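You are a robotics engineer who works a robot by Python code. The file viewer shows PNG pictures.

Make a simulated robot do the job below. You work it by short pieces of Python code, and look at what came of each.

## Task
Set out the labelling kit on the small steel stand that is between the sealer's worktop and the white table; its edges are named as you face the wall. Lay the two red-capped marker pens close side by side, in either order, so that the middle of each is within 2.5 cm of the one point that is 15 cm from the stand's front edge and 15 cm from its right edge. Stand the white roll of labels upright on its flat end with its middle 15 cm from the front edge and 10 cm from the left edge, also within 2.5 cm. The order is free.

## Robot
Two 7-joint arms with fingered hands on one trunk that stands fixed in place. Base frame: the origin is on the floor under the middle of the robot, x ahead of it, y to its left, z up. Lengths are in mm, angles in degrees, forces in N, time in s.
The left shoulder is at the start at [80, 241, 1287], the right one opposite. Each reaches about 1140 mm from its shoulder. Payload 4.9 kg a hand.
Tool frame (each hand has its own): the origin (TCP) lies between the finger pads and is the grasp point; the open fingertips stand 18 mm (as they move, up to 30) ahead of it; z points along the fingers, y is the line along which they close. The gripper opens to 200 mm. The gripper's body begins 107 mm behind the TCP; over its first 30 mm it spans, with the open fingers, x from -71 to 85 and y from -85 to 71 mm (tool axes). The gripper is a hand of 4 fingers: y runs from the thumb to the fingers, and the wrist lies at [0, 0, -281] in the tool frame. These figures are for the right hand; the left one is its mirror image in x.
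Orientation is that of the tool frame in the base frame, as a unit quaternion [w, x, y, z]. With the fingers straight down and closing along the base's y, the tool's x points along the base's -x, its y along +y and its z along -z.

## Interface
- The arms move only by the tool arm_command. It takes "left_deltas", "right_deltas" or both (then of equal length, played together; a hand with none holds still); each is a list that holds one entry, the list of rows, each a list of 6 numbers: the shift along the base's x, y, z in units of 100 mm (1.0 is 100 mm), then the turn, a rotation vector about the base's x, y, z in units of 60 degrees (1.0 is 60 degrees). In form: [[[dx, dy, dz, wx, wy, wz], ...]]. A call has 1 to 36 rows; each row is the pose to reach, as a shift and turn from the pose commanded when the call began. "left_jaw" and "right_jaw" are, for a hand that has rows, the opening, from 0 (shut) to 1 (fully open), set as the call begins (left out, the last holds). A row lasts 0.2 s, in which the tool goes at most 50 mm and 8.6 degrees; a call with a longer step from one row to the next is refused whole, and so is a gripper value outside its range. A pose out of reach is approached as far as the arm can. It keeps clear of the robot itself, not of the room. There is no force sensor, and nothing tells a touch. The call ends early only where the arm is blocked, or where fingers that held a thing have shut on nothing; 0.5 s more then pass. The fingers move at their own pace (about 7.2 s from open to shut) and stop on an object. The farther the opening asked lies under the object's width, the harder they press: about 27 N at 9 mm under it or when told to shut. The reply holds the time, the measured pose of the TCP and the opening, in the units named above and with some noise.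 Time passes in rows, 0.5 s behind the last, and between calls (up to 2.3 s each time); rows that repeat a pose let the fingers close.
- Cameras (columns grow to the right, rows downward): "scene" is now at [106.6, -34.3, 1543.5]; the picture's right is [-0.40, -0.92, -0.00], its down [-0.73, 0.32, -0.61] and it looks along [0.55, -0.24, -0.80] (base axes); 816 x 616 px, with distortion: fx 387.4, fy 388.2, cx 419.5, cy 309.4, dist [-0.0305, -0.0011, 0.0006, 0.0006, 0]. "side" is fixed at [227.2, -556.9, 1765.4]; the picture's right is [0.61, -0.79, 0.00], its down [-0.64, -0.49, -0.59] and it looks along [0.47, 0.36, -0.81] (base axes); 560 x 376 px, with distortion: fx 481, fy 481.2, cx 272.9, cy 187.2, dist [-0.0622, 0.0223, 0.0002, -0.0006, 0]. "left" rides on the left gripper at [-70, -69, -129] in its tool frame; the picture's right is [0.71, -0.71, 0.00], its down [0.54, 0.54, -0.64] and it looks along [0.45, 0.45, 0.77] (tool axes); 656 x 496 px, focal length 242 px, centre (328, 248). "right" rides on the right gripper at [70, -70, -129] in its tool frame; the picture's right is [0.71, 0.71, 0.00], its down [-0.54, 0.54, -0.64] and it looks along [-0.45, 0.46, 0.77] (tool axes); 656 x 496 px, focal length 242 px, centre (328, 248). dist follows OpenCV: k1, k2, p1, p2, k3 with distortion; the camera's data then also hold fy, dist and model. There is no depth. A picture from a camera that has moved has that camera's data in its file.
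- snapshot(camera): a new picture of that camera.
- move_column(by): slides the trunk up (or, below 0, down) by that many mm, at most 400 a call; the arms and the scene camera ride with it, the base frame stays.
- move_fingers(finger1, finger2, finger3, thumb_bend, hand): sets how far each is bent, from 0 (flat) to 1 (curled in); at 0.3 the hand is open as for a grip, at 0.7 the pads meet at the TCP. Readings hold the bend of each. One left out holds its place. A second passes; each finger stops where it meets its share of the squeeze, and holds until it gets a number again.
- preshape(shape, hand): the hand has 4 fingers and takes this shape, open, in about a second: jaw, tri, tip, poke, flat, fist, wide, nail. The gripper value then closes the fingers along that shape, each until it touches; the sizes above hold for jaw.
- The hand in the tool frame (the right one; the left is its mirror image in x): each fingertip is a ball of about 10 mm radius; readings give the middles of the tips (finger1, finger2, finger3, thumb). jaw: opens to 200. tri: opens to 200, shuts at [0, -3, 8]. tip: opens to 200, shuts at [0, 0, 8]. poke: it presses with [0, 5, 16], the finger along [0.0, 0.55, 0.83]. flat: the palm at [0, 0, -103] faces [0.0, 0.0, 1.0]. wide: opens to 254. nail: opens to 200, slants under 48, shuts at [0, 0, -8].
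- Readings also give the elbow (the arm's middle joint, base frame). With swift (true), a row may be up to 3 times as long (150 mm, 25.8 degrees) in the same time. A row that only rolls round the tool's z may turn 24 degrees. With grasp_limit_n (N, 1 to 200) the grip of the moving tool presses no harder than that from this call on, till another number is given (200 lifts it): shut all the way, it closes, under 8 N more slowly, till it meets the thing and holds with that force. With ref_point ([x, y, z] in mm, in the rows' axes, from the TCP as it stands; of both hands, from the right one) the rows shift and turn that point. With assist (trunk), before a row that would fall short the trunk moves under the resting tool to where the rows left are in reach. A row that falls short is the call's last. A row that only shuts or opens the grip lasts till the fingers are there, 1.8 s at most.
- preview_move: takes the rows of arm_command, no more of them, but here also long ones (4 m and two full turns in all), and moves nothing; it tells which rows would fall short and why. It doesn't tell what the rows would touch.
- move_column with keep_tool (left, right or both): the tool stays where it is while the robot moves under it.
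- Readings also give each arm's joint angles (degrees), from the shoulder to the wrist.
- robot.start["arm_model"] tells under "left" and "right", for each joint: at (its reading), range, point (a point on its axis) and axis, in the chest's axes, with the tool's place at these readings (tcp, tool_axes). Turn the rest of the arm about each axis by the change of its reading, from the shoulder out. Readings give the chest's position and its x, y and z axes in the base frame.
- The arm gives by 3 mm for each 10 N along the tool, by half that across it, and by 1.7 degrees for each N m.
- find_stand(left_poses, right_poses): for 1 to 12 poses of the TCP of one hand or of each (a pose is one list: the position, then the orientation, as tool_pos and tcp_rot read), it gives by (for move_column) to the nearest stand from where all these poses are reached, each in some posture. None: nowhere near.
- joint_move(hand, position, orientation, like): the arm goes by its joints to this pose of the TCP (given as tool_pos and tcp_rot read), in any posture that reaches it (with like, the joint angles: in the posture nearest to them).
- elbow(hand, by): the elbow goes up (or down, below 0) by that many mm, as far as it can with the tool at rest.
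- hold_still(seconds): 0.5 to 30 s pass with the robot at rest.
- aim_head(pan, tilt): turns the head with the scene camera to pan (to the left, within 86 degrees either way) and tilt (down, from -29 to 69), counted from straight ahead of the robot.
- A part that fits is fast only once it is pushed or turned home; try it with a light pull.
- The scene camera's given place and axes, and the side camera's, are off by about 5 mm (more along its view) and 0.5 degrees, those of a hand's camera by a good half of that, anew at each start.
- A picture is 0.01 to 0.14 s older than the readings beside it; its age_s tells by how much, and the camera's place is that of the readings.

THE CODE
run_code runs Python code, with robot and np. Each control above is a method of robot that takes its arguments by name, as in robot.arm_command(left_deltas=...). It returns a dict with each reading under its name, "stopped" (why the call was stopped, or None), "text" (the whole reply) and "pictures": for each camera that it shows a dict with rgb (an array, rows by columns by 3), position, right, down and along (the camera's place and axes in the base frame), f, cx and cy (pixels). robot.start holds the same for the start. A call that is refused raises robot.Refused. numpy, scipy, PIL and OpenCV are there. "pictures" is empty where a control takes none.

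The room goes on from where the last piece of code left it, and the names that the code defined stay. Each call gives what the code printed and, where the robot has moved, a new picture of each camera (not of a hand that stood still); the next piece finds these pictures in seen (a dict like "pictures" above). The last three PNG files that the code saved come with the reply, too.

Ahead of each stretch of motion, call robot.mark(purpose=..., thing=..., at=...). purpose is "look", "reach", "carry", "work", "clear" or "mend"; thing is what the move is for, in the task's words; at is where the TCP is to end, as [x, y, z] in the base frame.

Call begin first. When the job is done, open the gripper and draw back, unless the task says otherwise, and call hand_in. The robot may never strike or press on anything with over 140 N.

Request:
begin()

```text
The code runs in /workdir/runs/start0.
clock: 0.0
left_tool_pos: [553.7, 425.7, 1165.1]
left_tcp_rot: [-0.001, 0.0, 1.0, 0.0]
left_width: 199.8
left_shape: jaw
left_bend: [0.3, 0.3, 0.3, 0.3]
left_fingertips: [[-109.6, 0.1, 8.2], [-0.2, 110.3, 8.0], [109.5, 0.2, 7.8], [-0.2, -109.6, 8.1]]
left_joint angles: [-35.3, 105.3, 78.8, 115.6, -108.4, -93.2, 7.7]
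left_elbow: [454.9, 26.6, 1410.7]
right_tool_pos: [566.9, -582.5, 1107.4]
right_tcp_rot: [0.001, 0.001, 1.0, 0.0]
right_width: 200.0
right_shape: jaw
right_bend: [0.3, 0.3, 0.3, 0.3]
right_fingertips: [[109.6, -0.6, 7.9], [0.1, 109.8, 8.7], [-108.3, -1.0, 7.6], [-0.3, -109.8, 8.0]]
right_joint angles: [79.8, 78.9, -66.2, 103.5, 83.8, -115.3, -70.1]
right_elbow: [193.0, -666.1, 1214.7]
trunk travel left (down, up): [-305.0, 535.0]
chest position: [4.5, -2.7, 1286.0]
chest axes: [[1.0, -0.0002, -0.0041], [0.0002, 1.0, 0.0022], [0.0041, -0.0022, 1.0]]
head pan, tilt: [-23.7, 52.5]
at 0 s; pictures: scene, right, left, side
```

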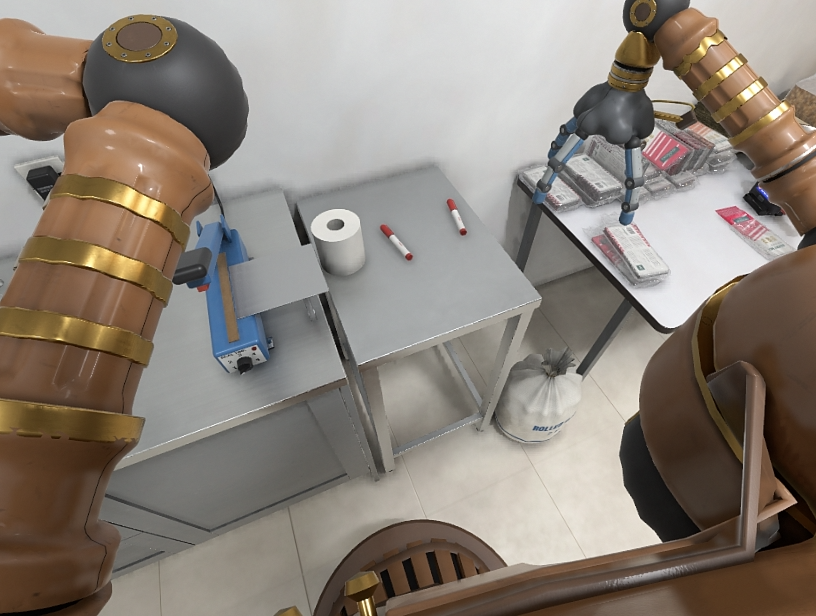

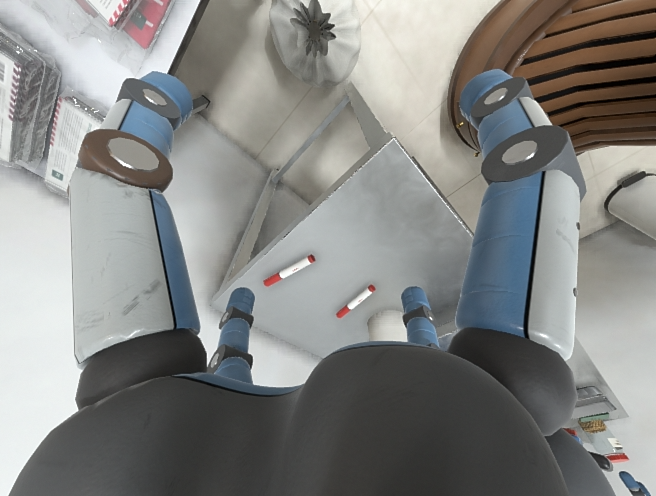

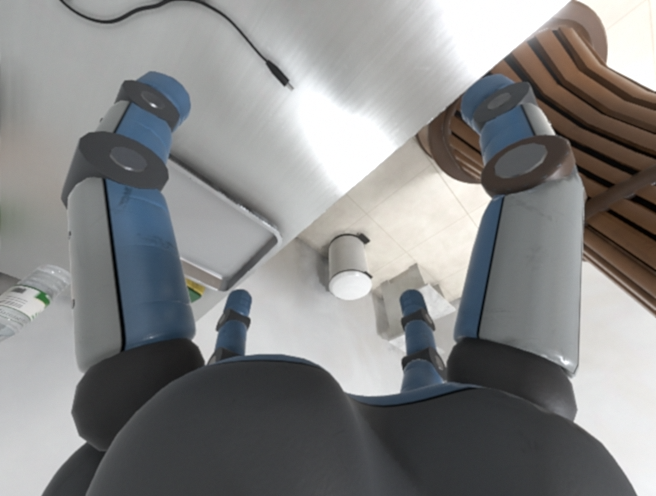

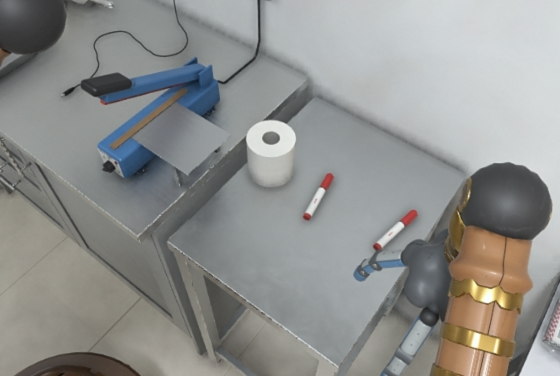

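```python
import cv2, json
from PIL import Image
S=robot.start
print(S.keys())
for k,p in S['pictures'].items():
    print(k,{a:(b if a!='rgb' else b.shape) for a,b in p.items()})
print(S['arm_model'])
def crop(p,box,sc,name):
    im=Image.fromarray(np.asarray(p['rgb']).astype(np.uint8)).crop(box)
    im=im.resize((im.width*sc,im.height*sc),Image.BICUBIC); im.save(name)
P=S['pictures']
crop(P['scene'],(280,140,560,390),4,'a.png')
crop(P['side'],(150,80,490,376),3,'b.png')
crop(P['right'],(190,120,490,370),4,'c.png')
```

```text
dict_keys(['stopped', 'text', 'clock', 'left_tool_pos', 'left_tcp_rot', 'left_width', 'left_shape', 'left_bend', 'left_fingertips', 'left_joint angles', 'left_elbow', 'right_tool_pos', 'right_tcp_rot', 'right_width', 'right_shape', 'right_bend', 'right_fingertips', 'right_joint angles', 'right_elbow', 'trunk travel left (down, up)', 'chest position', 'chest axes', 'head pan, tilt', 'pictures', 'arm_model'])
scene {'position': array([ 106.6,  -34.3, 1543.5]), 'right': array([-4.018e-01, -9.157e-01, -4.000e-04]), 'down': array([-0.7286,  0.32  , -0.6056]), 'along': array([ 0.5547, -0.243 , -0.7958]), 'f': 387.4, 'cx': 419.5, 'cy': 309.4, 'fy': 388.2, 'dist': array([-0.0305, -0.0011,  0.0006,  0.0006,  0.    ]), 'model': 'radial', 'age_s': 0.043, 'rgb': (616, 816, 3)}
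right {'position': array([ 497.2, -652.2, 1235.5]), 'right': array([-0.7053,  0.7089,  0.0012]), 'down': array([0.5431, 0.5393, 0.6435]), 'along': array([ 0.4556,  0.4545, -0.7654]), 'f': 241.5, 'cx': 328.0, 'cy': 248.0, 'age_s': 0.052, 'rgb': (496, 656, 3)}
left {'position': array([ 622.6,  356.2, 1294. ]), 'right': array([-7.077e-01, -7.065e-01, -4.000e-04]), 'down': array([-0.5411,  0.5417,  0.6432]), 'along': array([-0.4542,  0.4555, -0.7657]), 'f': 241.5, 'cx': 328.0, 'cy': 248.0, 'age_s': 0.03, 'rgb': (496, 656, 3)}
side {'position': array([ 227.2, -556.9, 1765.4]), 'right': array([ 0.6096, -0.7927,  0.    ]), 'down': array([-0.6393, -0.4916, -0.5912]), 'along': array([ 0.4687,  0.3604, -0.8065]), 'f': 481.0, 'cx': 272.9, 'cy': 187.2, 'fy': 481.2, 'dist': array([-0.0622,  0.0223,  0.0002, -0.0006,  0.    ]), 'model': 'radial', 'age_s': 0.068, 'rgb': (376, 560, 3)}
{'left': {'at': [-35.25, 105.26, 78.83, 115.56, -108.39, -93.2, 7.69], 'range': [[-107.0, 107.0], [-66.0, 124.0], [-147.0, 147.0], [2.0, 147.0], [-164.0, 164.0], [-115.0, 115.0], [-172.0, 172.0]], 'point': [[74.3, 244.1, 110.2], [74.8, 243.8, -0.1], [180.3, 169.2, 35.8], [448.3, 29.5, 127.3], [504.6, 154.3, 147.7], [542.0, 432.1, 162.7], [542.5, 431.8, 92.7]], 'axis': [[-0.0041, 0.0022, 1.0], [-0.5772, -0.8166, -0.0005], [-0.7867, 0.5563, -0.2676], [-0.3265, -0.007, 0.9452], [-0.1331, -0.9897, -0.0534], [0.991, -0.1337, 0.0075], [-0.0071, 0.0035, 1.0]], 'slides': [False, False, False, False, False, False, False], 'tcp': [544.0, 431.1, -118.0], 'tool_axes': [[-1.0, 0.0, -0.0071], [0.0, 1.0, -0.0035], [0.0071, -0.0035, -1.0]]}, 'right': {'at': [79.81, 78.88, -66.17, 103.46, 83.76, -115.33, -70.1], 'range': [[-107.0, 107.0], [-66.0, 124.0], [-147.0, 147.0], [2.0, 147.0], [-164.0, 164.0], [-115.0, 115.0], [-172.0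, 172.0]], 'point': [[74.3, -237.8, 111.3], [74.8, -238.1, 1.0], [98.2, -367.7, -24.5], [190.5, -666.6, -67.5], [318.2, -663.9, -14.0], [555.9, -577.3, 107.6], [556.5, -577.5, 37.6]], 'axis': [[0.0041, -0.0022, -1.0], [-0.9842, -0.177, -0.0036], [0.1744, -0.9661, -0.1901], [-0.37, -0.2432, 0.8966], [0.8469, 0.3085, 0.4332], [0.3395, -0.9406, 0.0062], [0.0077, -0.0038, -1.0]], 'slides': [False, False, False, False, False, False, False], 'tcp': [558.1, -578.4, -173.1], 'tool_axes': [[-1.0, 0.001, -0.0077], [0.001, 1.0, -0.0038], [0.0077, -0.0038, -1.0]]}}
at 0 s; pictures: a.png, b.png, c.png
```

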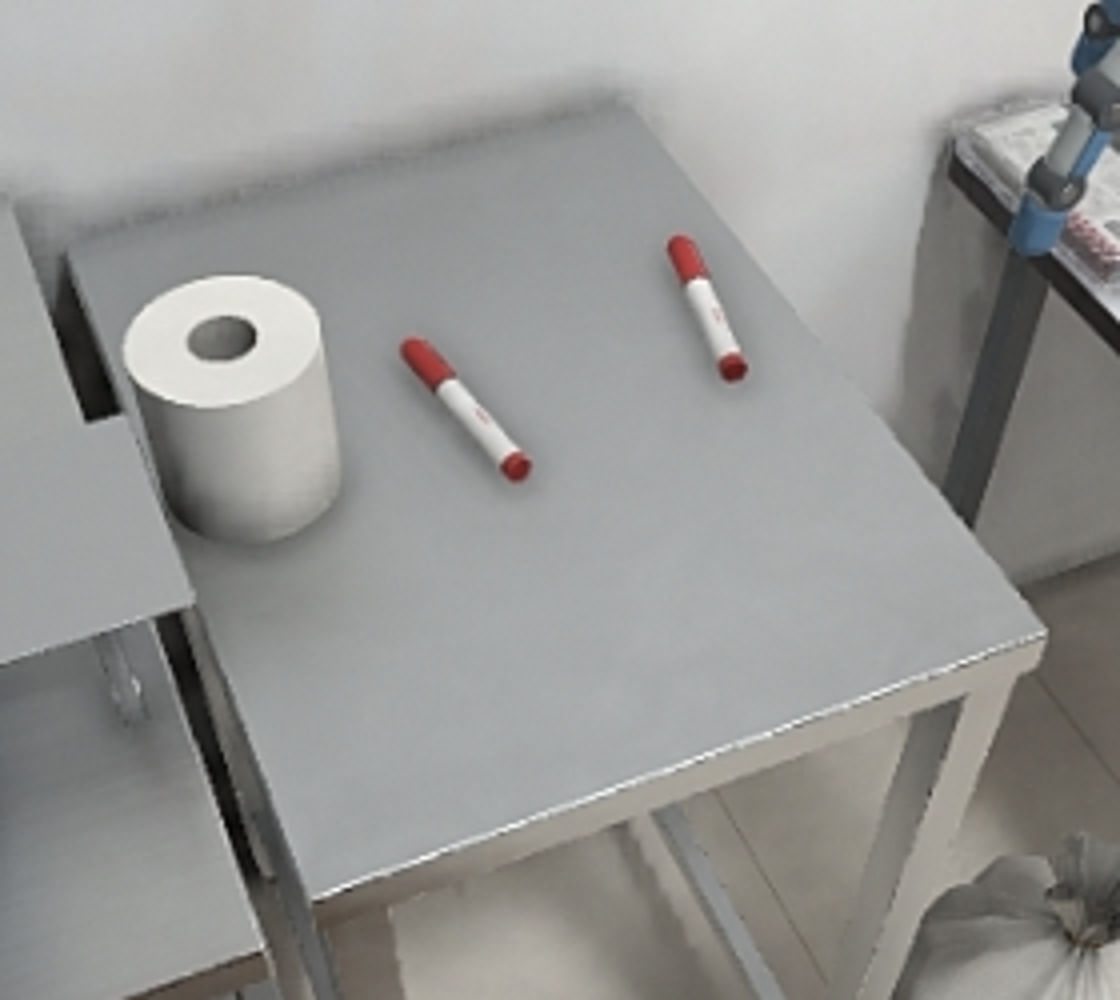

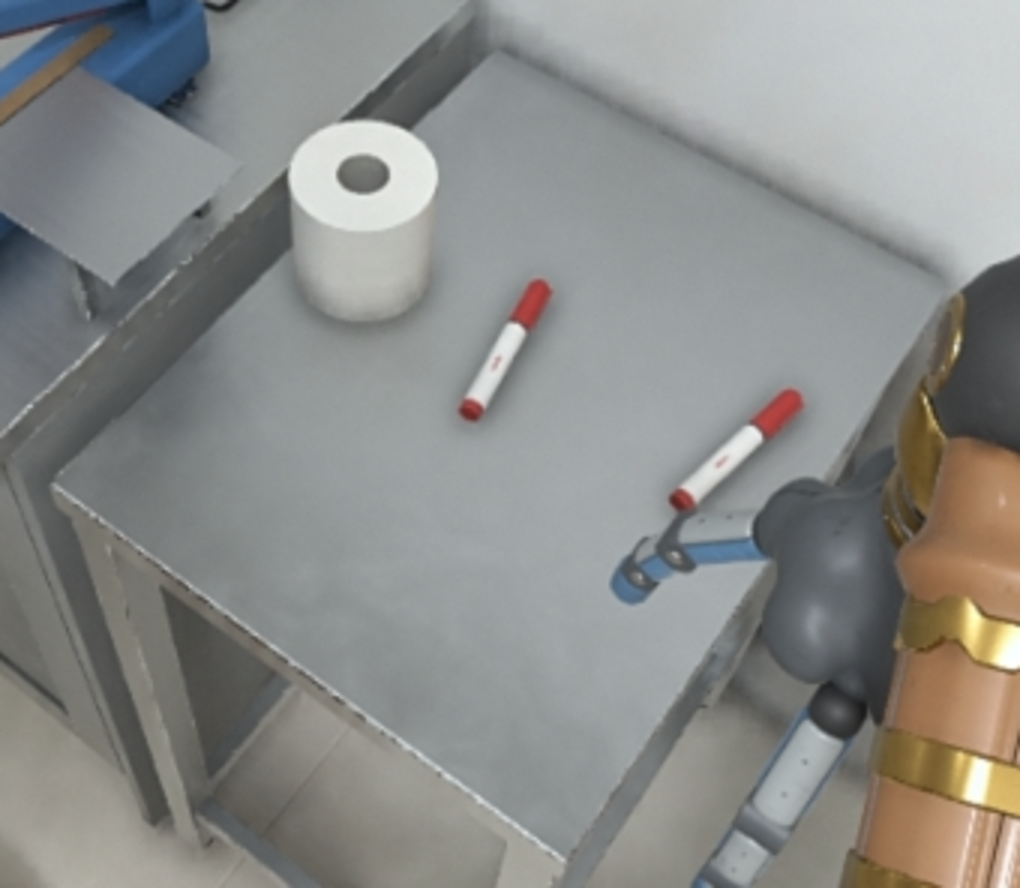

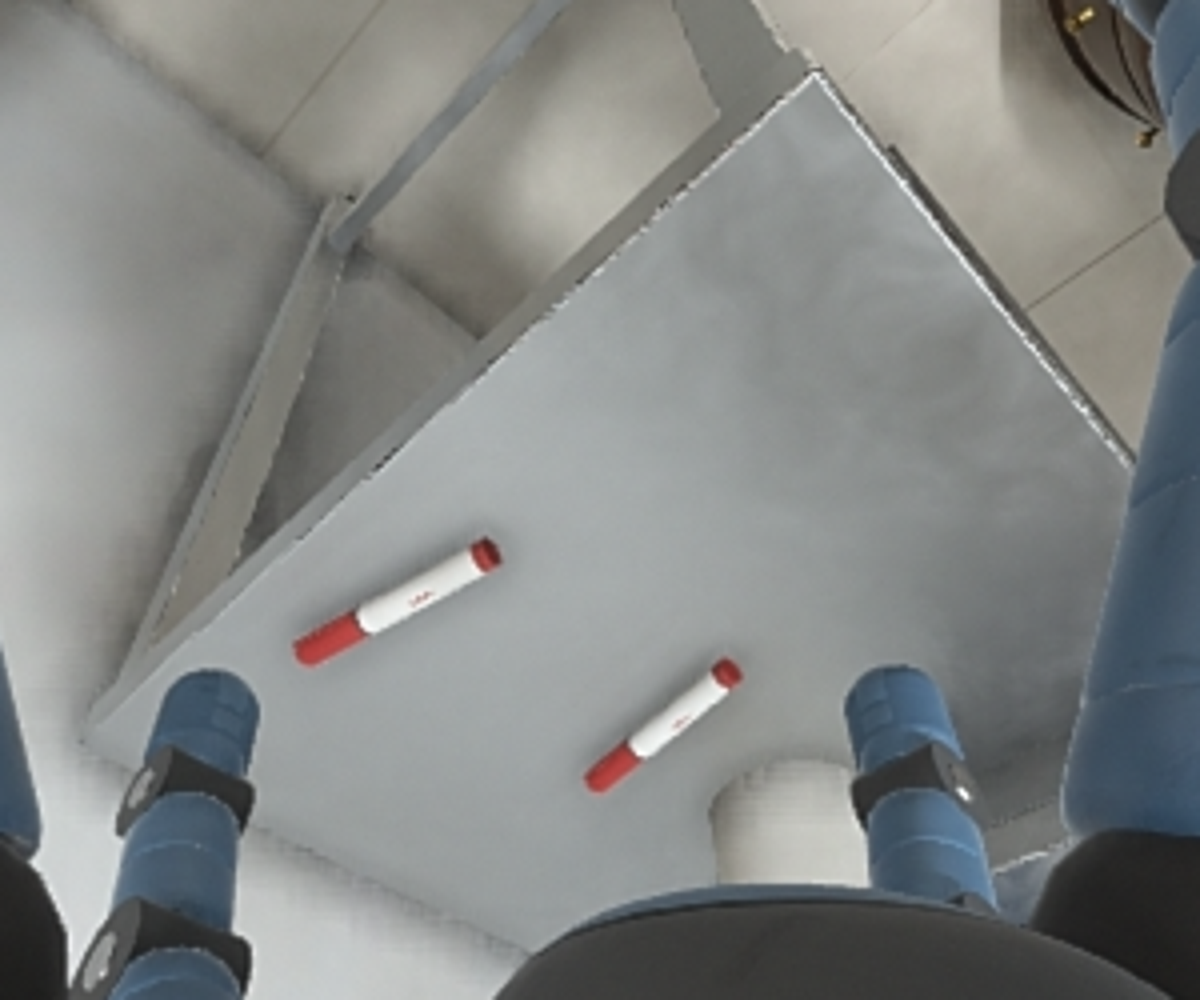

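```python
def ray(p,uv):
    K=np.array([[p['f'],0,p['cx']],[0,p.get('fy',p['f']),p['cy']],[0,0,1.]])
    d=np.array(p.get('dist',np.zeros(5)),float)
    x,y=cv2.undistortPoints(np.array([[uv]],float),K,d)[0,0]
    v=np.array(p['right'])*x+np.array(p['down'])*y+np.array(p['along'])
    return np.array(p['position'],float),v/np.linalg.norm(v)
def proj(p,X):
    X=np.atleast_2d(np.array(X,float))-p['position']
    c=np.stack([X@p['right'],X@p['down'],X@p['along']],1)
    K=np.array([[p['f'],0,p['cx']],[0,p.get('fy',p['f']),p['cy']],[0,0,1.]])
    d=np.array(p.get('dist',np.zeros(5)),float)
    return cv2.projectPoints(c,np.zeros(3),np.zeros(3),K,d)[0][:,0]
def tri(obs):
    A=np.zeros((3,3));b=np.zeros(3);R=[]
    for p,uv in obs:
        o,v=ray(p,uv);M=np.eye(3)-np.outer(v,v);A+=M;b+=M@o;R.append((o,M))
    X=np.linalg.solve(A,b)
    return X,[round(float(np.linalg.norm(M@(X-o))),1) for o,M in R]
def onz(p,uv,z):
    o,v=ray(p,uv);return o+v*(z-o[2])/v[2]
np.set_printoptions(precision=1,suppress=True)
a=lambda u,v:(P['scene'],(280+u/4-.5,140+v/4-.5))
b=lambda u,v:(P['side'],(150+u/3-.5,80+v/3-.5))
c=lambda u,v:(P['right'],(190+u/4-.5,120+v/4-.5))
pts={'FR':[a(1046,633),b(565,860),c(817,70)],'FL':[a(312,900),b(54,486)],'BL':[a(68,254),b(498,53)],'BR':[a(625,103),b(948,283),c(88,728)],
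'p1cap':[a(413,348),b(540,288),c(595,782)],'p1end':[a(516,467),b(471,410),c(728,673)],
'p2cap':[a(680,246),b(793,399),c(305,653)],'p2end':[a(733,367),b(682,500),c(487,555)],
'rolltop':[a(222,338),b(363,173)],'shelf':[a(192,603),b(113,283)],'shelf2':[a(124,415),b(241,165)],'wtcorner':[a(264,948),b(-32,472)]}
for k,o in pts.items(): print(k,*tri(o))
```

```text
FR [ 501.5 -505.1  860.9] [3.0, 7.8, 5.6]
FL [492.7 -72.5 882.5] [0.4, 0.4]
BL [1039.8  -74.   882.8] [2.5, 2.5]
BR [1061.3 -505.   863.2] [7.9, 9.4, 11.1]
p1cap [ 852.9 -253.9  876.1] [5.2, 10.1, 6.9]
p1end [ 728.9 -274.5  873.5] [4.9, 9.1, 6.5]
p2cap [ 878.4 -459.4  878. ] [3.3, 9.2, 6.6]
p2end [ 755.7 -436.3  875.8] [3.7, 8.8, 6.3]
rolltop [ 776.7 -127.8  993.5] [1.7, 1.7]
shelf [ 588.9  -62.6 1006.8] [1.0, 1.0]
shelf2 [ 718.7  -63.9 1010.6] [1.1, 1.1]
wtcorner [451.8 -43.  927.1] [0.8, 0.8]
at 0 s; pictures: none, as the robot has not moved
```

```python
from scipy.spatial.transform import Rotation as Rot
from PIL import ImageDraw
def Rq(q): return Rot.from_quat([q[1],q[2],q[3],q[0]])
def tips(r,h='right'): return Rq(r[h+'_tcp_rot']).apply(np.array(r[h+'_fingertips']))+np.array(r[h+'_tool_pos'])
def over(p,box,sc,name,X=None,lines=None):
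    im=Image.fromarray(np.asarray(p['rgb']).astype(np.uint8)).crop(box)
    im=im.resize((im.width*sc,im.height*sc),Image.BICUBIC); d=ImageDraw.Draw(im)
    f=lambda X:[((u+.5-box[0])*sc,(v+.5-box[1])*sc) for u,v in proj(p,X)]
    if X is not None:
        for u,v in f(X): d.line([u-6,v,u+6,v],fill=(0,255,0));d.line([u,v-6,u,v+6],fill=(0,255,0))
    for L in lines or []: d.line(f(L),fill=(255,255,0))
    im.save(name)
T=tips(S);print(T)
over(P['scene'],(500,60,700,250),5,'a.png',T)
over(P['side'],(330,220,490,376),6,'b.png',T)
over(P['right'],(100,40,560,380),2,'c.png',T)
```

```text
[[ 457.3 -582.9 1099.3]
 [ 567.  -472.7 1098.7]
 [ 675.2 -583.7 1100. ]
 [ 567.  -692.3 1099.4]]
at 0 s; pictures: a.png, b.png, c.png
```

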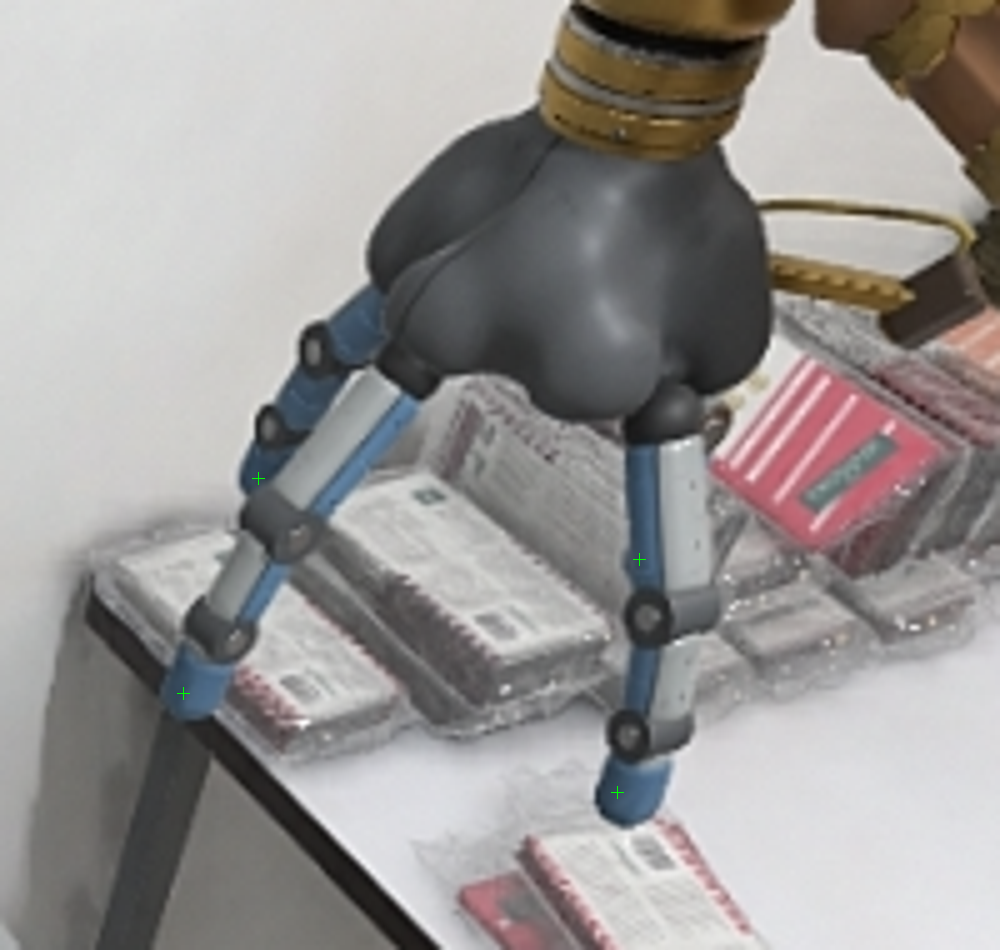

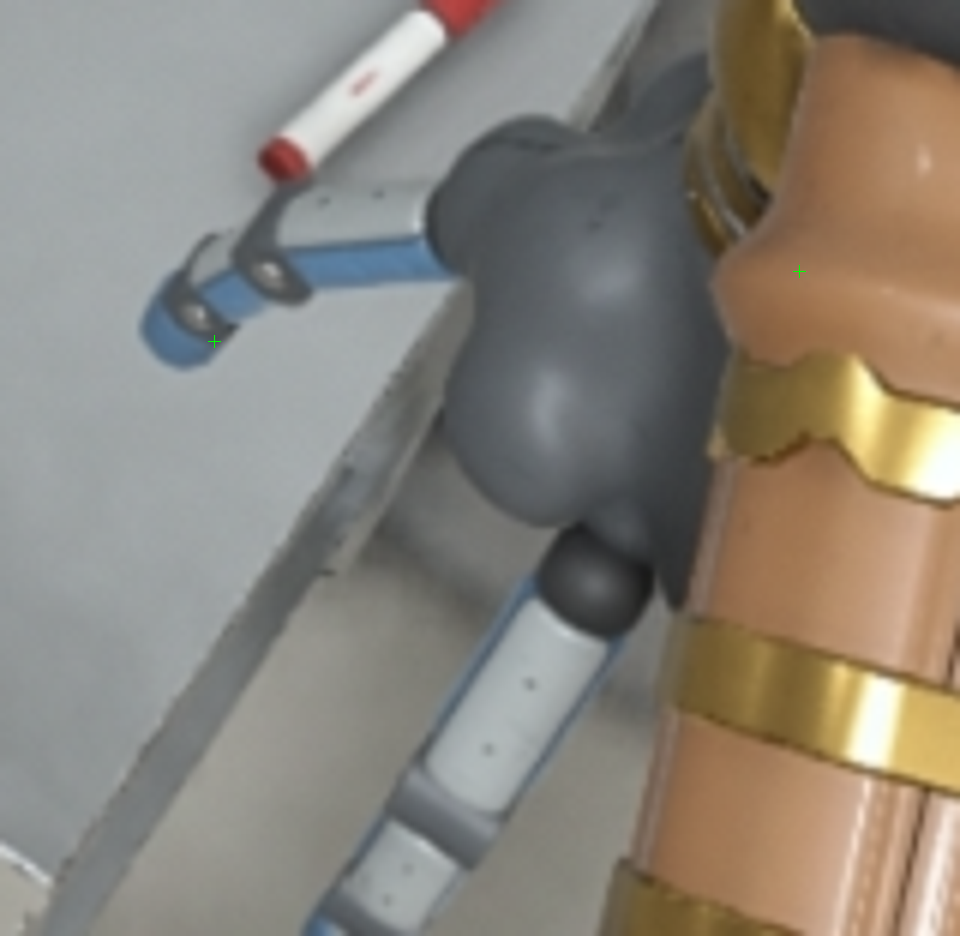

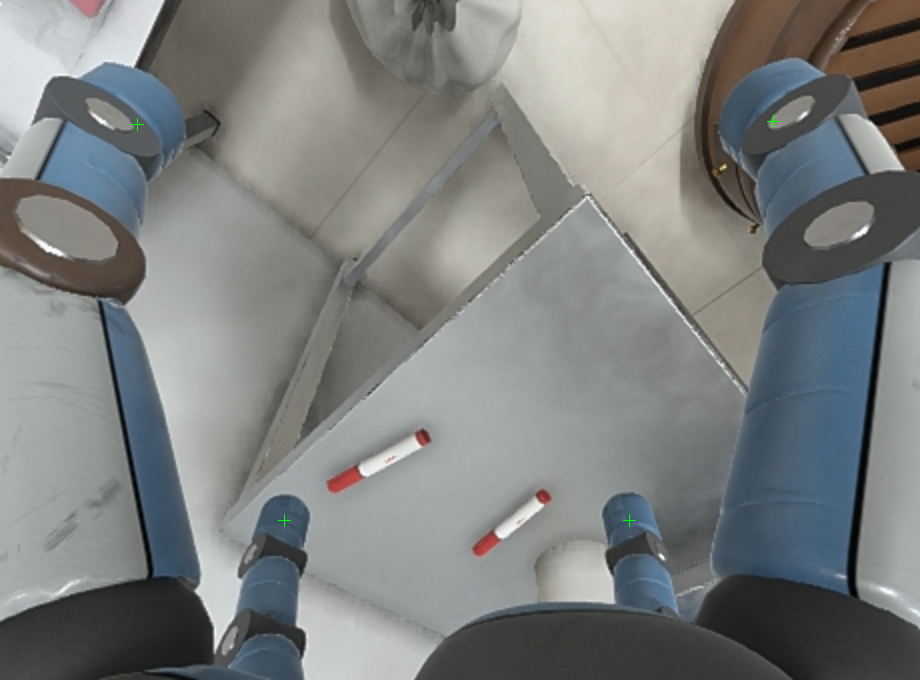

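```python
from scipy.optimize import least_squares
def corr(p,d):
    q=dict(p); B=np.stack([p['right'],p['down'],p['along']],1)
    Bn=B@Rot.from_rotvec(np.radians(d[3:])).as_matrix()
    q['position']=np.array(p['position'])+B@d[:3]; q['right'],q['down'],q['along']=Bn.T
    return q
names={id(P[k]):k for k in P}
obs=[]
for k,o in pts.items():
    if k in('wtcorner',):continue
    for p,uv in o: obs.append((names[id(p)],p,k,uv,2.0 if k in('BR','BL') else 0.7))
obs+=[('scene',P['scene'],T[1],(500+193/5-.5,60+690/5-.5),1.0),('scene',P['scene'],T[0],(500+629/5-.5,60+793/5-.5),1.0),('side',P['side'],T[1],(330+183/6-.5,220+328/6-.5),1.5),
 ('right',P['right'],T[1],(100+628/2-.5,40+517/2-.5),2),('right',P['right'],T[2],(100+284/2-.5,40+518/2-.5),2)]
cams=['scene','side','right']
def model(x):
    D={k:x[6*i:6*i+6] for i,k in enumerate(cams)}
    fx,fy,z,th,W,L=x[18:24]; e1=np.array([np.cos(th),np.sin(th),0]);e2=np.array([-np.sin(th),np.cos(th),0]);F=np.array([fx,fy,z])
    M={'FR':F,'FL':F+W*e2,'BR':F+L*e1,'BL':F+L*e1+W*e2}
    for i,k in enumerate(['p1cap','p1end','p2cap','p2end']): M[k]=np.array([x[24+2*i],x[25+2*i],z+9.5])
    for i,k in enumerate(['rolltop','shelf','shelf2']): M[k]=x[32+3*i:35+3*i]
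    return D,M
def res(x):
    D,M=model(x);r=[]
    for cn,p,k,uv,s in obs:
        X=M[k] if isinstance(k,str) else k
        r+=list((proj(corr(p,D[cn]),X)[0]-uv)/s)
    for cn in cams:
        f=0.55 if cn=='right' else 1
        r+=list(D[cn]/(f*np.array([4,4,7,.4,.4,.4])))
    return np.array(r)
x0=np.r_[np.zeros(18),500,-505,865,0,430,550,853,-254,729,-274,878,-459,756,-436,777,-128,993,589,-62,1007,719,-64,1010]
sol=least_squares(res,x0,x_scale='jac');D,M=model(sol.x)
print(sol.cost,np.round(sol.fun,1));
for k in D: print(k,[round(v,2) for v in D[k]])
print(np.degrees(sol.x[21]),sol.x[22:24])
for k in M: print(k,M[k])
print(np.sqrt(np.diag(np.linalg.inv(sol.jac.T@sol.jac)))[18:])
C={k:corr(P[k],D[k]) for k in cams}
def circ(c,r,z): t=np.linspace(0,2*np.pi,50);return np.stack([c[0]+r*np.cos(t),c[1]+r*np.sin(t),z+0*t],1)
zt=M['FR'][2]
Ls=[np.array([M[k] for k in['FR','FL','BL','BR','FR']]),circ(M['rolltop'],52,zt),circ(M['rolltop'],52,M['rolltop'][2]),circ(M['rolltop'],19,M['rolltop'][2])]
X=np.array(list(M.values()))
over(C['scene'],(280,140,560,390),4,'a.png',X,Ls);over(C['side'],(150,80,490,376),3,'b.png',X,Ls);over(C['right'],(190,120,490,370),4,'c.png',X,Ls)
```

```text
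6.381584167832194 [ 0.5 -0.5  0.1  0.3  0.3  0.4  0.2  0.   0.  -0.3  0.  -0.6 -0.5 -0.1
  0.7  0.6 -0.7  0.4 -0.6  1.5 -0.4  0.4  0.5 -0.1  0.1 -0.4  0.1  0.3
  0.1  0.1 -0.1  0.4 -0.3 -0.1  0.2 -0.3  0.1 -0.8 -0.2  0.3 -0.1  0.1
 -0.3 -0.  -0.1 -0.2 -0.   0.2 -0.1 -0.1 -0.   0.1  0.1  0.1  0.  -0.1
  0.1 -0.1 -0.2 -0.1 -0.1 -0.3  0.2  0.  -0.1 -0.  -0.1 -0.  -0.1 -0.6
 -0.3 -1.2  0.6  0.2 -0.3 -0.5  1.1  0.1  0.3  0.5  0.1 -0.3 -0.1  0.4]
scene [np.float64(-0.27), np.float64(-0.07), np.float64(-0.78), np.float64(-0.25), np.float64(-0.14), np.float64(-0.47)]
side [np.float64(2.41), np.float64(0.86), np.float64(-1.75), np.float64(-0.2), np.float64(0.43), np.float64(0.03)]
right [np.float64(0.55), np.float64(1.18), np.float64(0.23), np.float64(-0.07), np.float64(-0.03), np.float64(0.09)]
0.08237966815373833 [436.8 563.2]
FR [ 502.9 -507.9  859.1]
FL [502.3 -71.  859.1]
BR [1066.1 -507.   859.1]
BL [1065.5  -70.2  859.1]
p1cap [ 859.1 -253.9  868.6]
p1end [ 732.4 -275.5  868.6]
p2cap [ 887.5 -461.1  868.6]
p2end [ 761.3 -437.9  868.6]
rolltop [ 795.7 -126.2  971.3]
shelf [601.4 -60.1 986.5]
shelf2 [736.  -60.6 988.9]
[1.5 1.4 2.7 0.  2.9 5.1 3.2 2.6 2.4 2.3 3.3 1.9 2.5 1.7 4.  3.1 3.9 3.
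 3.2 3.7 3.8 3.4 3.8]
at 0 s; pictures: a.png, b.png, c.png
```

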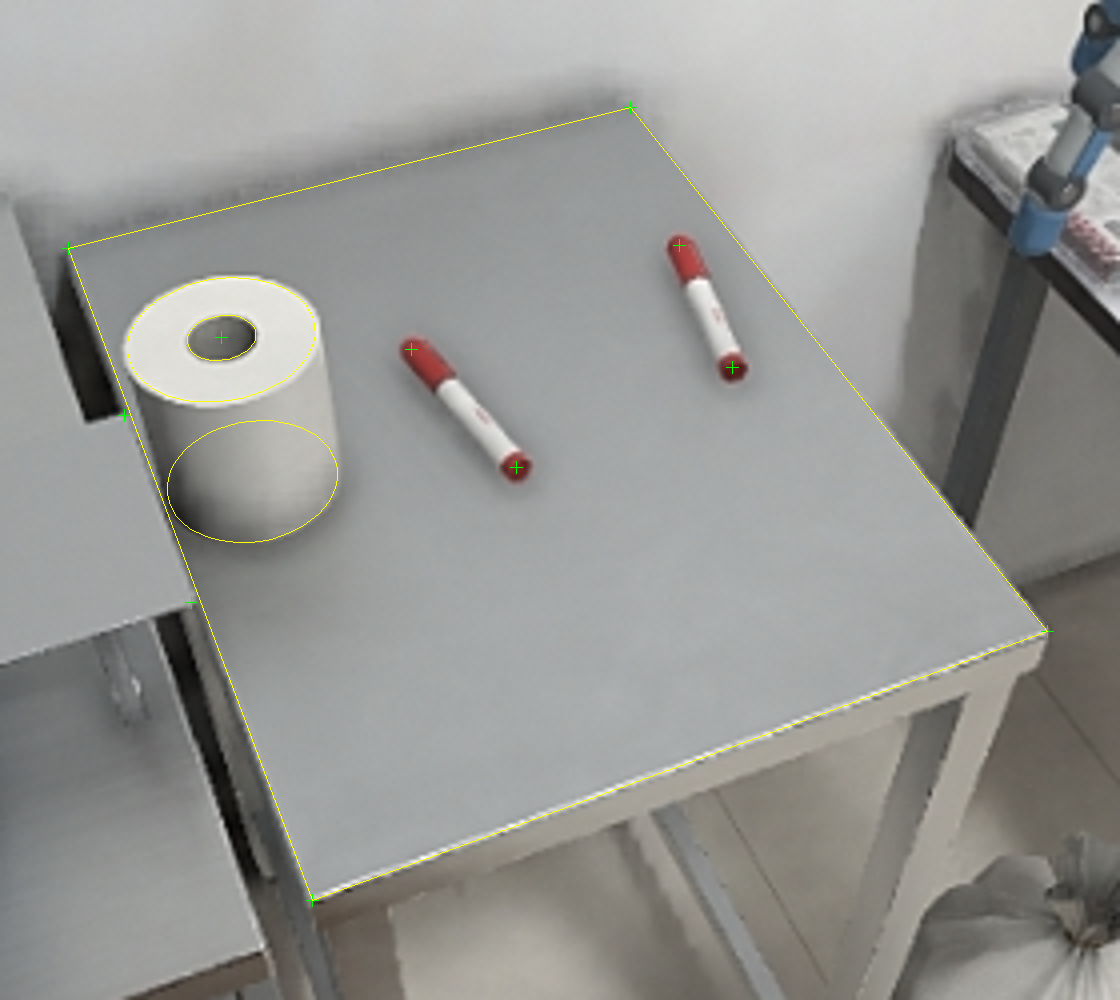

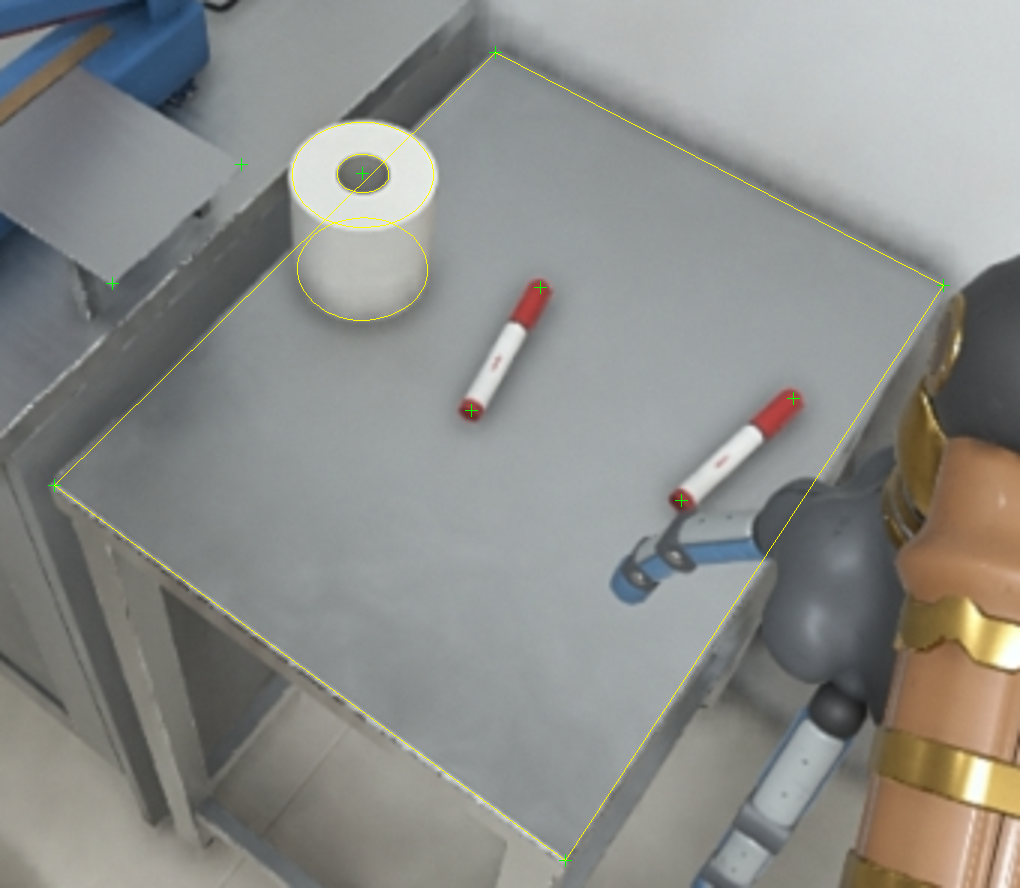

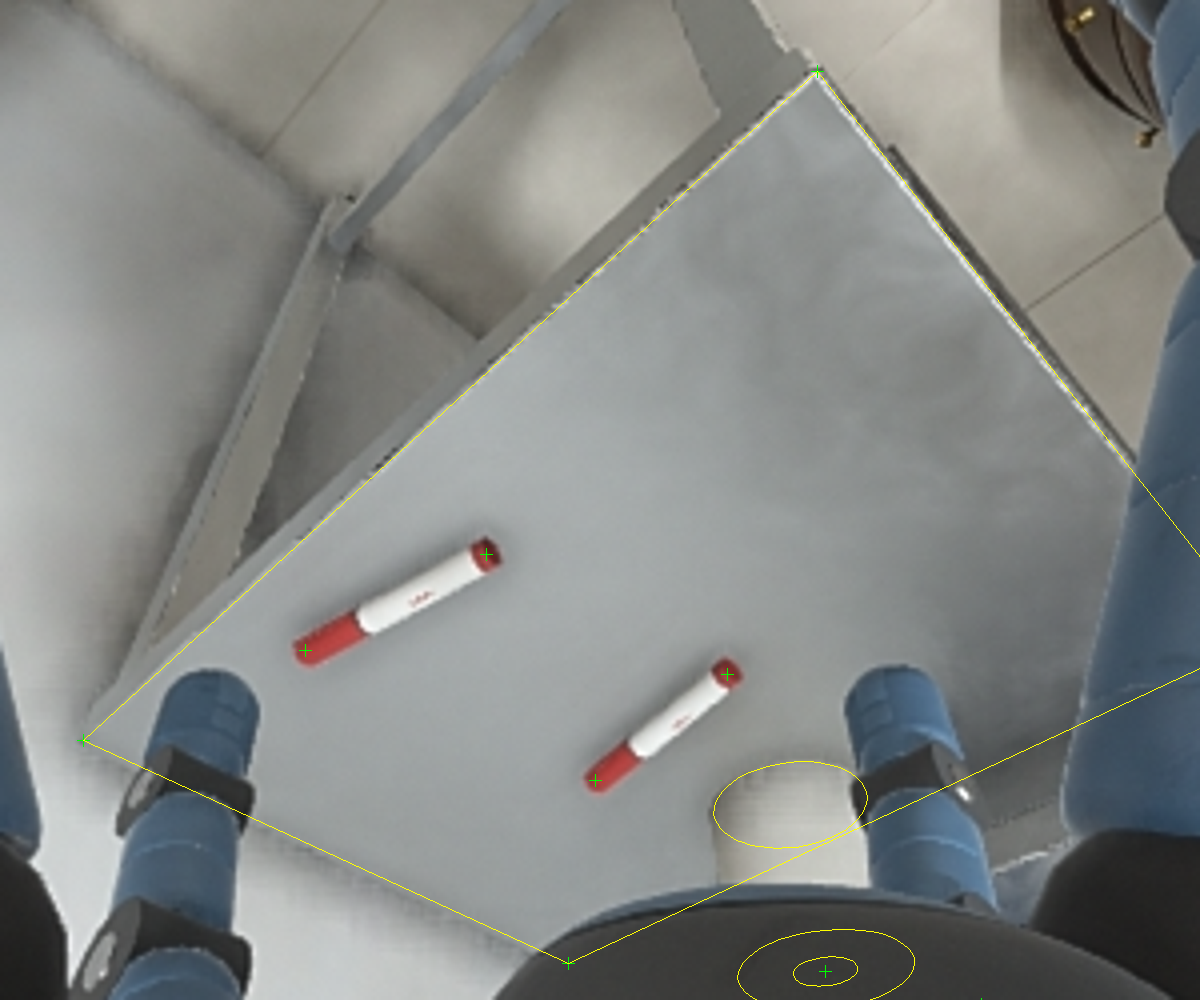

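```python
print('worktop corner',tri([(C['scene'],(280+264/4-.5,140+948/4-.5)),(C['side'],(139,237))]))
print('sealer handle',tri([(C['scene'],(190,264)),(C['side'],(106,83))]))
from scipy.interpolate import CubicSpline, BSpline
cmd={'p':np.array(S['right_tool_pos'],float),'yaw':0.0}
def mkrows(way,yaw=None,step=35,rstep=7.5,yawspan=(0,1),nmin=2):
    """rounded path (quadratic B-spline) through control points, eased at both ends"""
    W=np.array([cmd['p']]+[np.array(w,float) for w in way]); n=len(W); k=min(2,n-1)
    t=np.r_[[0]*k,np.linspace(0,1,n-k+1),[1]*k]
    Q=BSpline(t,W,k)(np.linspace(0,1,600)); s=np.r_[0,np.cumsum(np.linalg.norm(np.diff(Q,axis=0),axis=1))]
    dy=0 if yaw is None else yaw-cmd['yaw']
    for N in range(nmin,37):
        u=np.arange(0,N+1)/N; e=0.35*u+0.65*(3*u**2-2*u**3)
        X=np.stack([np.interp(e*s[-1],s,Q[:,i]) for i in range(3)],1)
        Y=dy*np.clip((e-yawspan[0])/(yawspan[1]-yawspan[0]),0,1)
        if np.linalg.norm(np.diff(X,axis=0),axis=1).max()<=step and np.abs(np.diff(Y)).max()<=rstep: break
    return [[*map(float,(x-cmd['p'])/100),0.,0.,float(y/60)] for x,y in zip(X[1:],Y[1:])]
def show(r):
    for k in['stopped','clock','right_tool_pos','right_tcp_rot','right_width','right_bend','right_fingertips','right_joint angles','right_elbow','chest position']: print(k,r.get(k))
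log=[]
def play(rows,**kw):
    r=robot.arm_command(right_deltas=[rows],**kw)
    cmd['p']=cmd['p']+np.array(rows[-1][:3])*100; cmd['yaw']+=rows[-1][5]*60
    log.append(r); show(r); print('cmd',cmd); return r
rows=mkrows([(720,-260,1107),(794,-126,1090),(794,-126,1035)],yaw=-90,step=48,rstep=8.3)
print(len(rows)); print(robot.preview_move(right_deltas=[rows])['text'])
def rel(p,y): return [*map(float,(np.array(p)-cmd['p'])/100),0,0,(y-cmd['yaw'])/60]
print(robot.preview_move(right_deltas=[[rel((794,-126,1035),-90),rel((794,-126,955),-90),rel((652,-171,955),-90),rel((652,-171,1030),-90),rel((797,-264,1000),-80),rel((797,-264,885),-80),rel((652,-346,885),-90),rel((826,-450,885),-100),rel((652,-370,885),-90)]])['text'])
```

```text
worktop corner (array([460.5, -40.7, 903.9]), [0.8, 0.8])
sealer handle (array([ 593.9,  119.1, 1139.3]), [0.4, 0.4])
16
every row is in reach
right fingertips at the last pose, as now bent (base frame): [[793.0, -17.0, 1027.0], [902.0, -126.0, 1027.0], [793.0, -235.0, 1027.0], [683.0, -126.0, 1027.0]]
every row is in reach
right fingertips at the last pose, as now bent (base frame): [[651.0, -261.0, 877.0], [760.0, -370.0, 877.0], [651.0, -479.0, 877.0], [541.0, -370.0, 877.0]]
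at 0 s; pictures: scene, side
```

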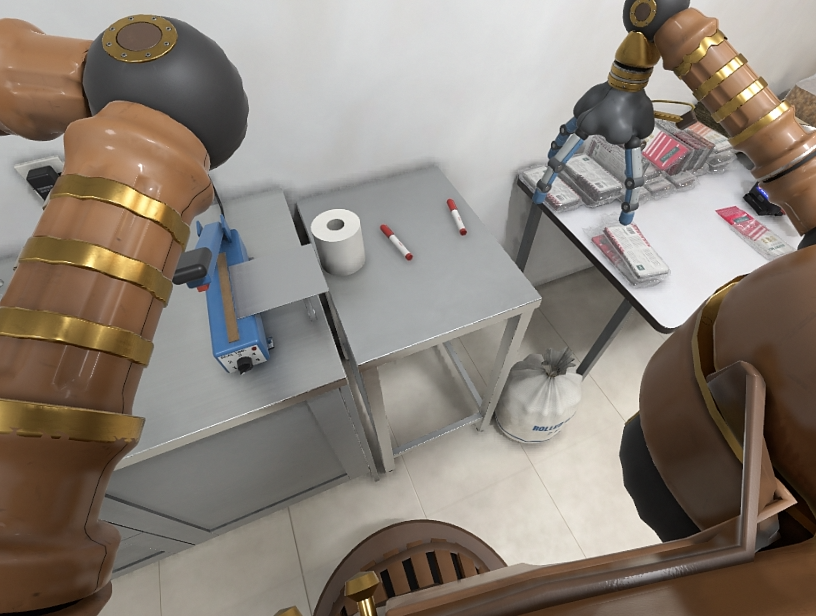

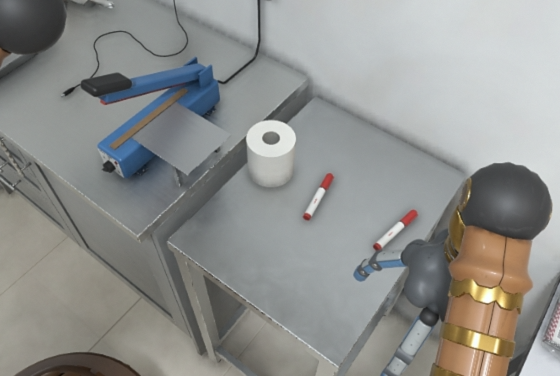

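```python
robot.mark(purpose='reach',thing='white roll of labels',at=[794,-126,955])
r=play(rows,right_jaw=0.72)
```

```text
stopped None
clock 4.4
right_tool_pos [792.7, -128.1, 1036.6]
right_tcp_rot [0.0, 0.707, 0.707, 0.0]
right_width 142.5
right_bend [0.41, 0.41, 0.41, 0.42]
right_fingertips [[80.9, 0.3, 8.1], [-0.1, 81.0, 7.8], [-81.0, 0.2, 8.1], [0.4, -81.3, 9.3]]
right_joint angles [28.8, 93.8, -90.4, 79.2, 93.6, -90.0, 50.4]
right_elbow [490.6, -418.1, 1316.8]
chest position [6.8, -1.7, 1287.0]
cmd {'p': array([ 794., -126., 1035.]), 'yaw': -90.0}
at 4 s; pictures: scene, right, side
```

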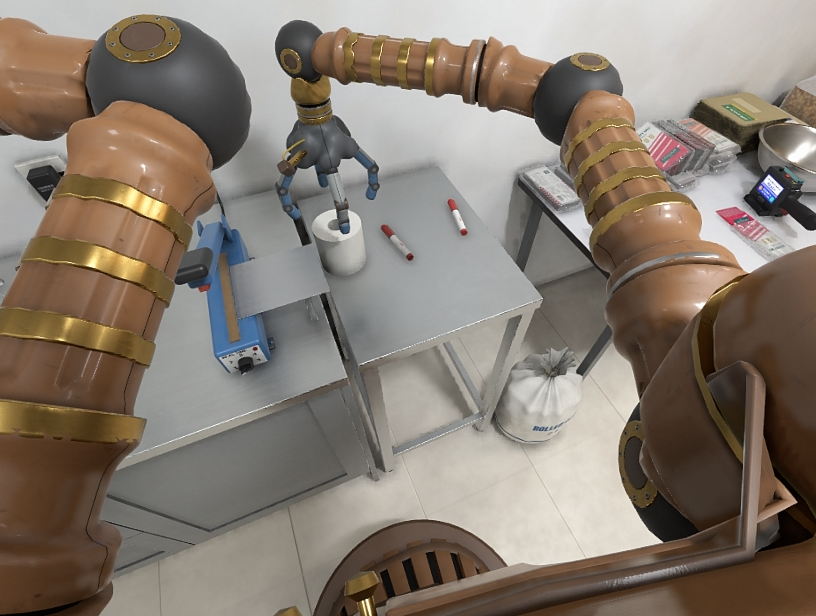

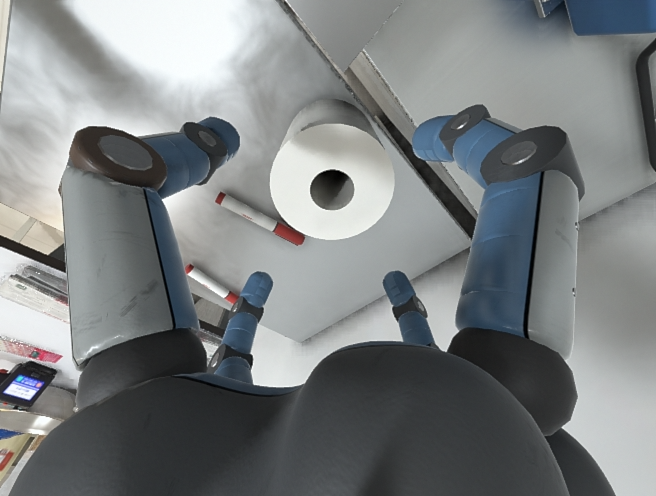

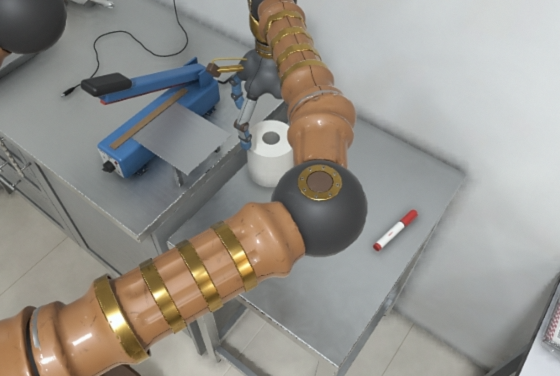

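```python
P1=dict(seen)
C1={k:corr(P1[k],D[k]) for k in cams}
over(C1['right'],(150,0,500,300),3,'a.png',X,Ls)
over(C1['scene'],(250,90,430,310),5,'b.png',tips(r))
over(C1['side'],(170,20,330,200),6,'c.png',tips(r))
```

```text
at 4 s; pictures: a.png, b.png, c.png
```

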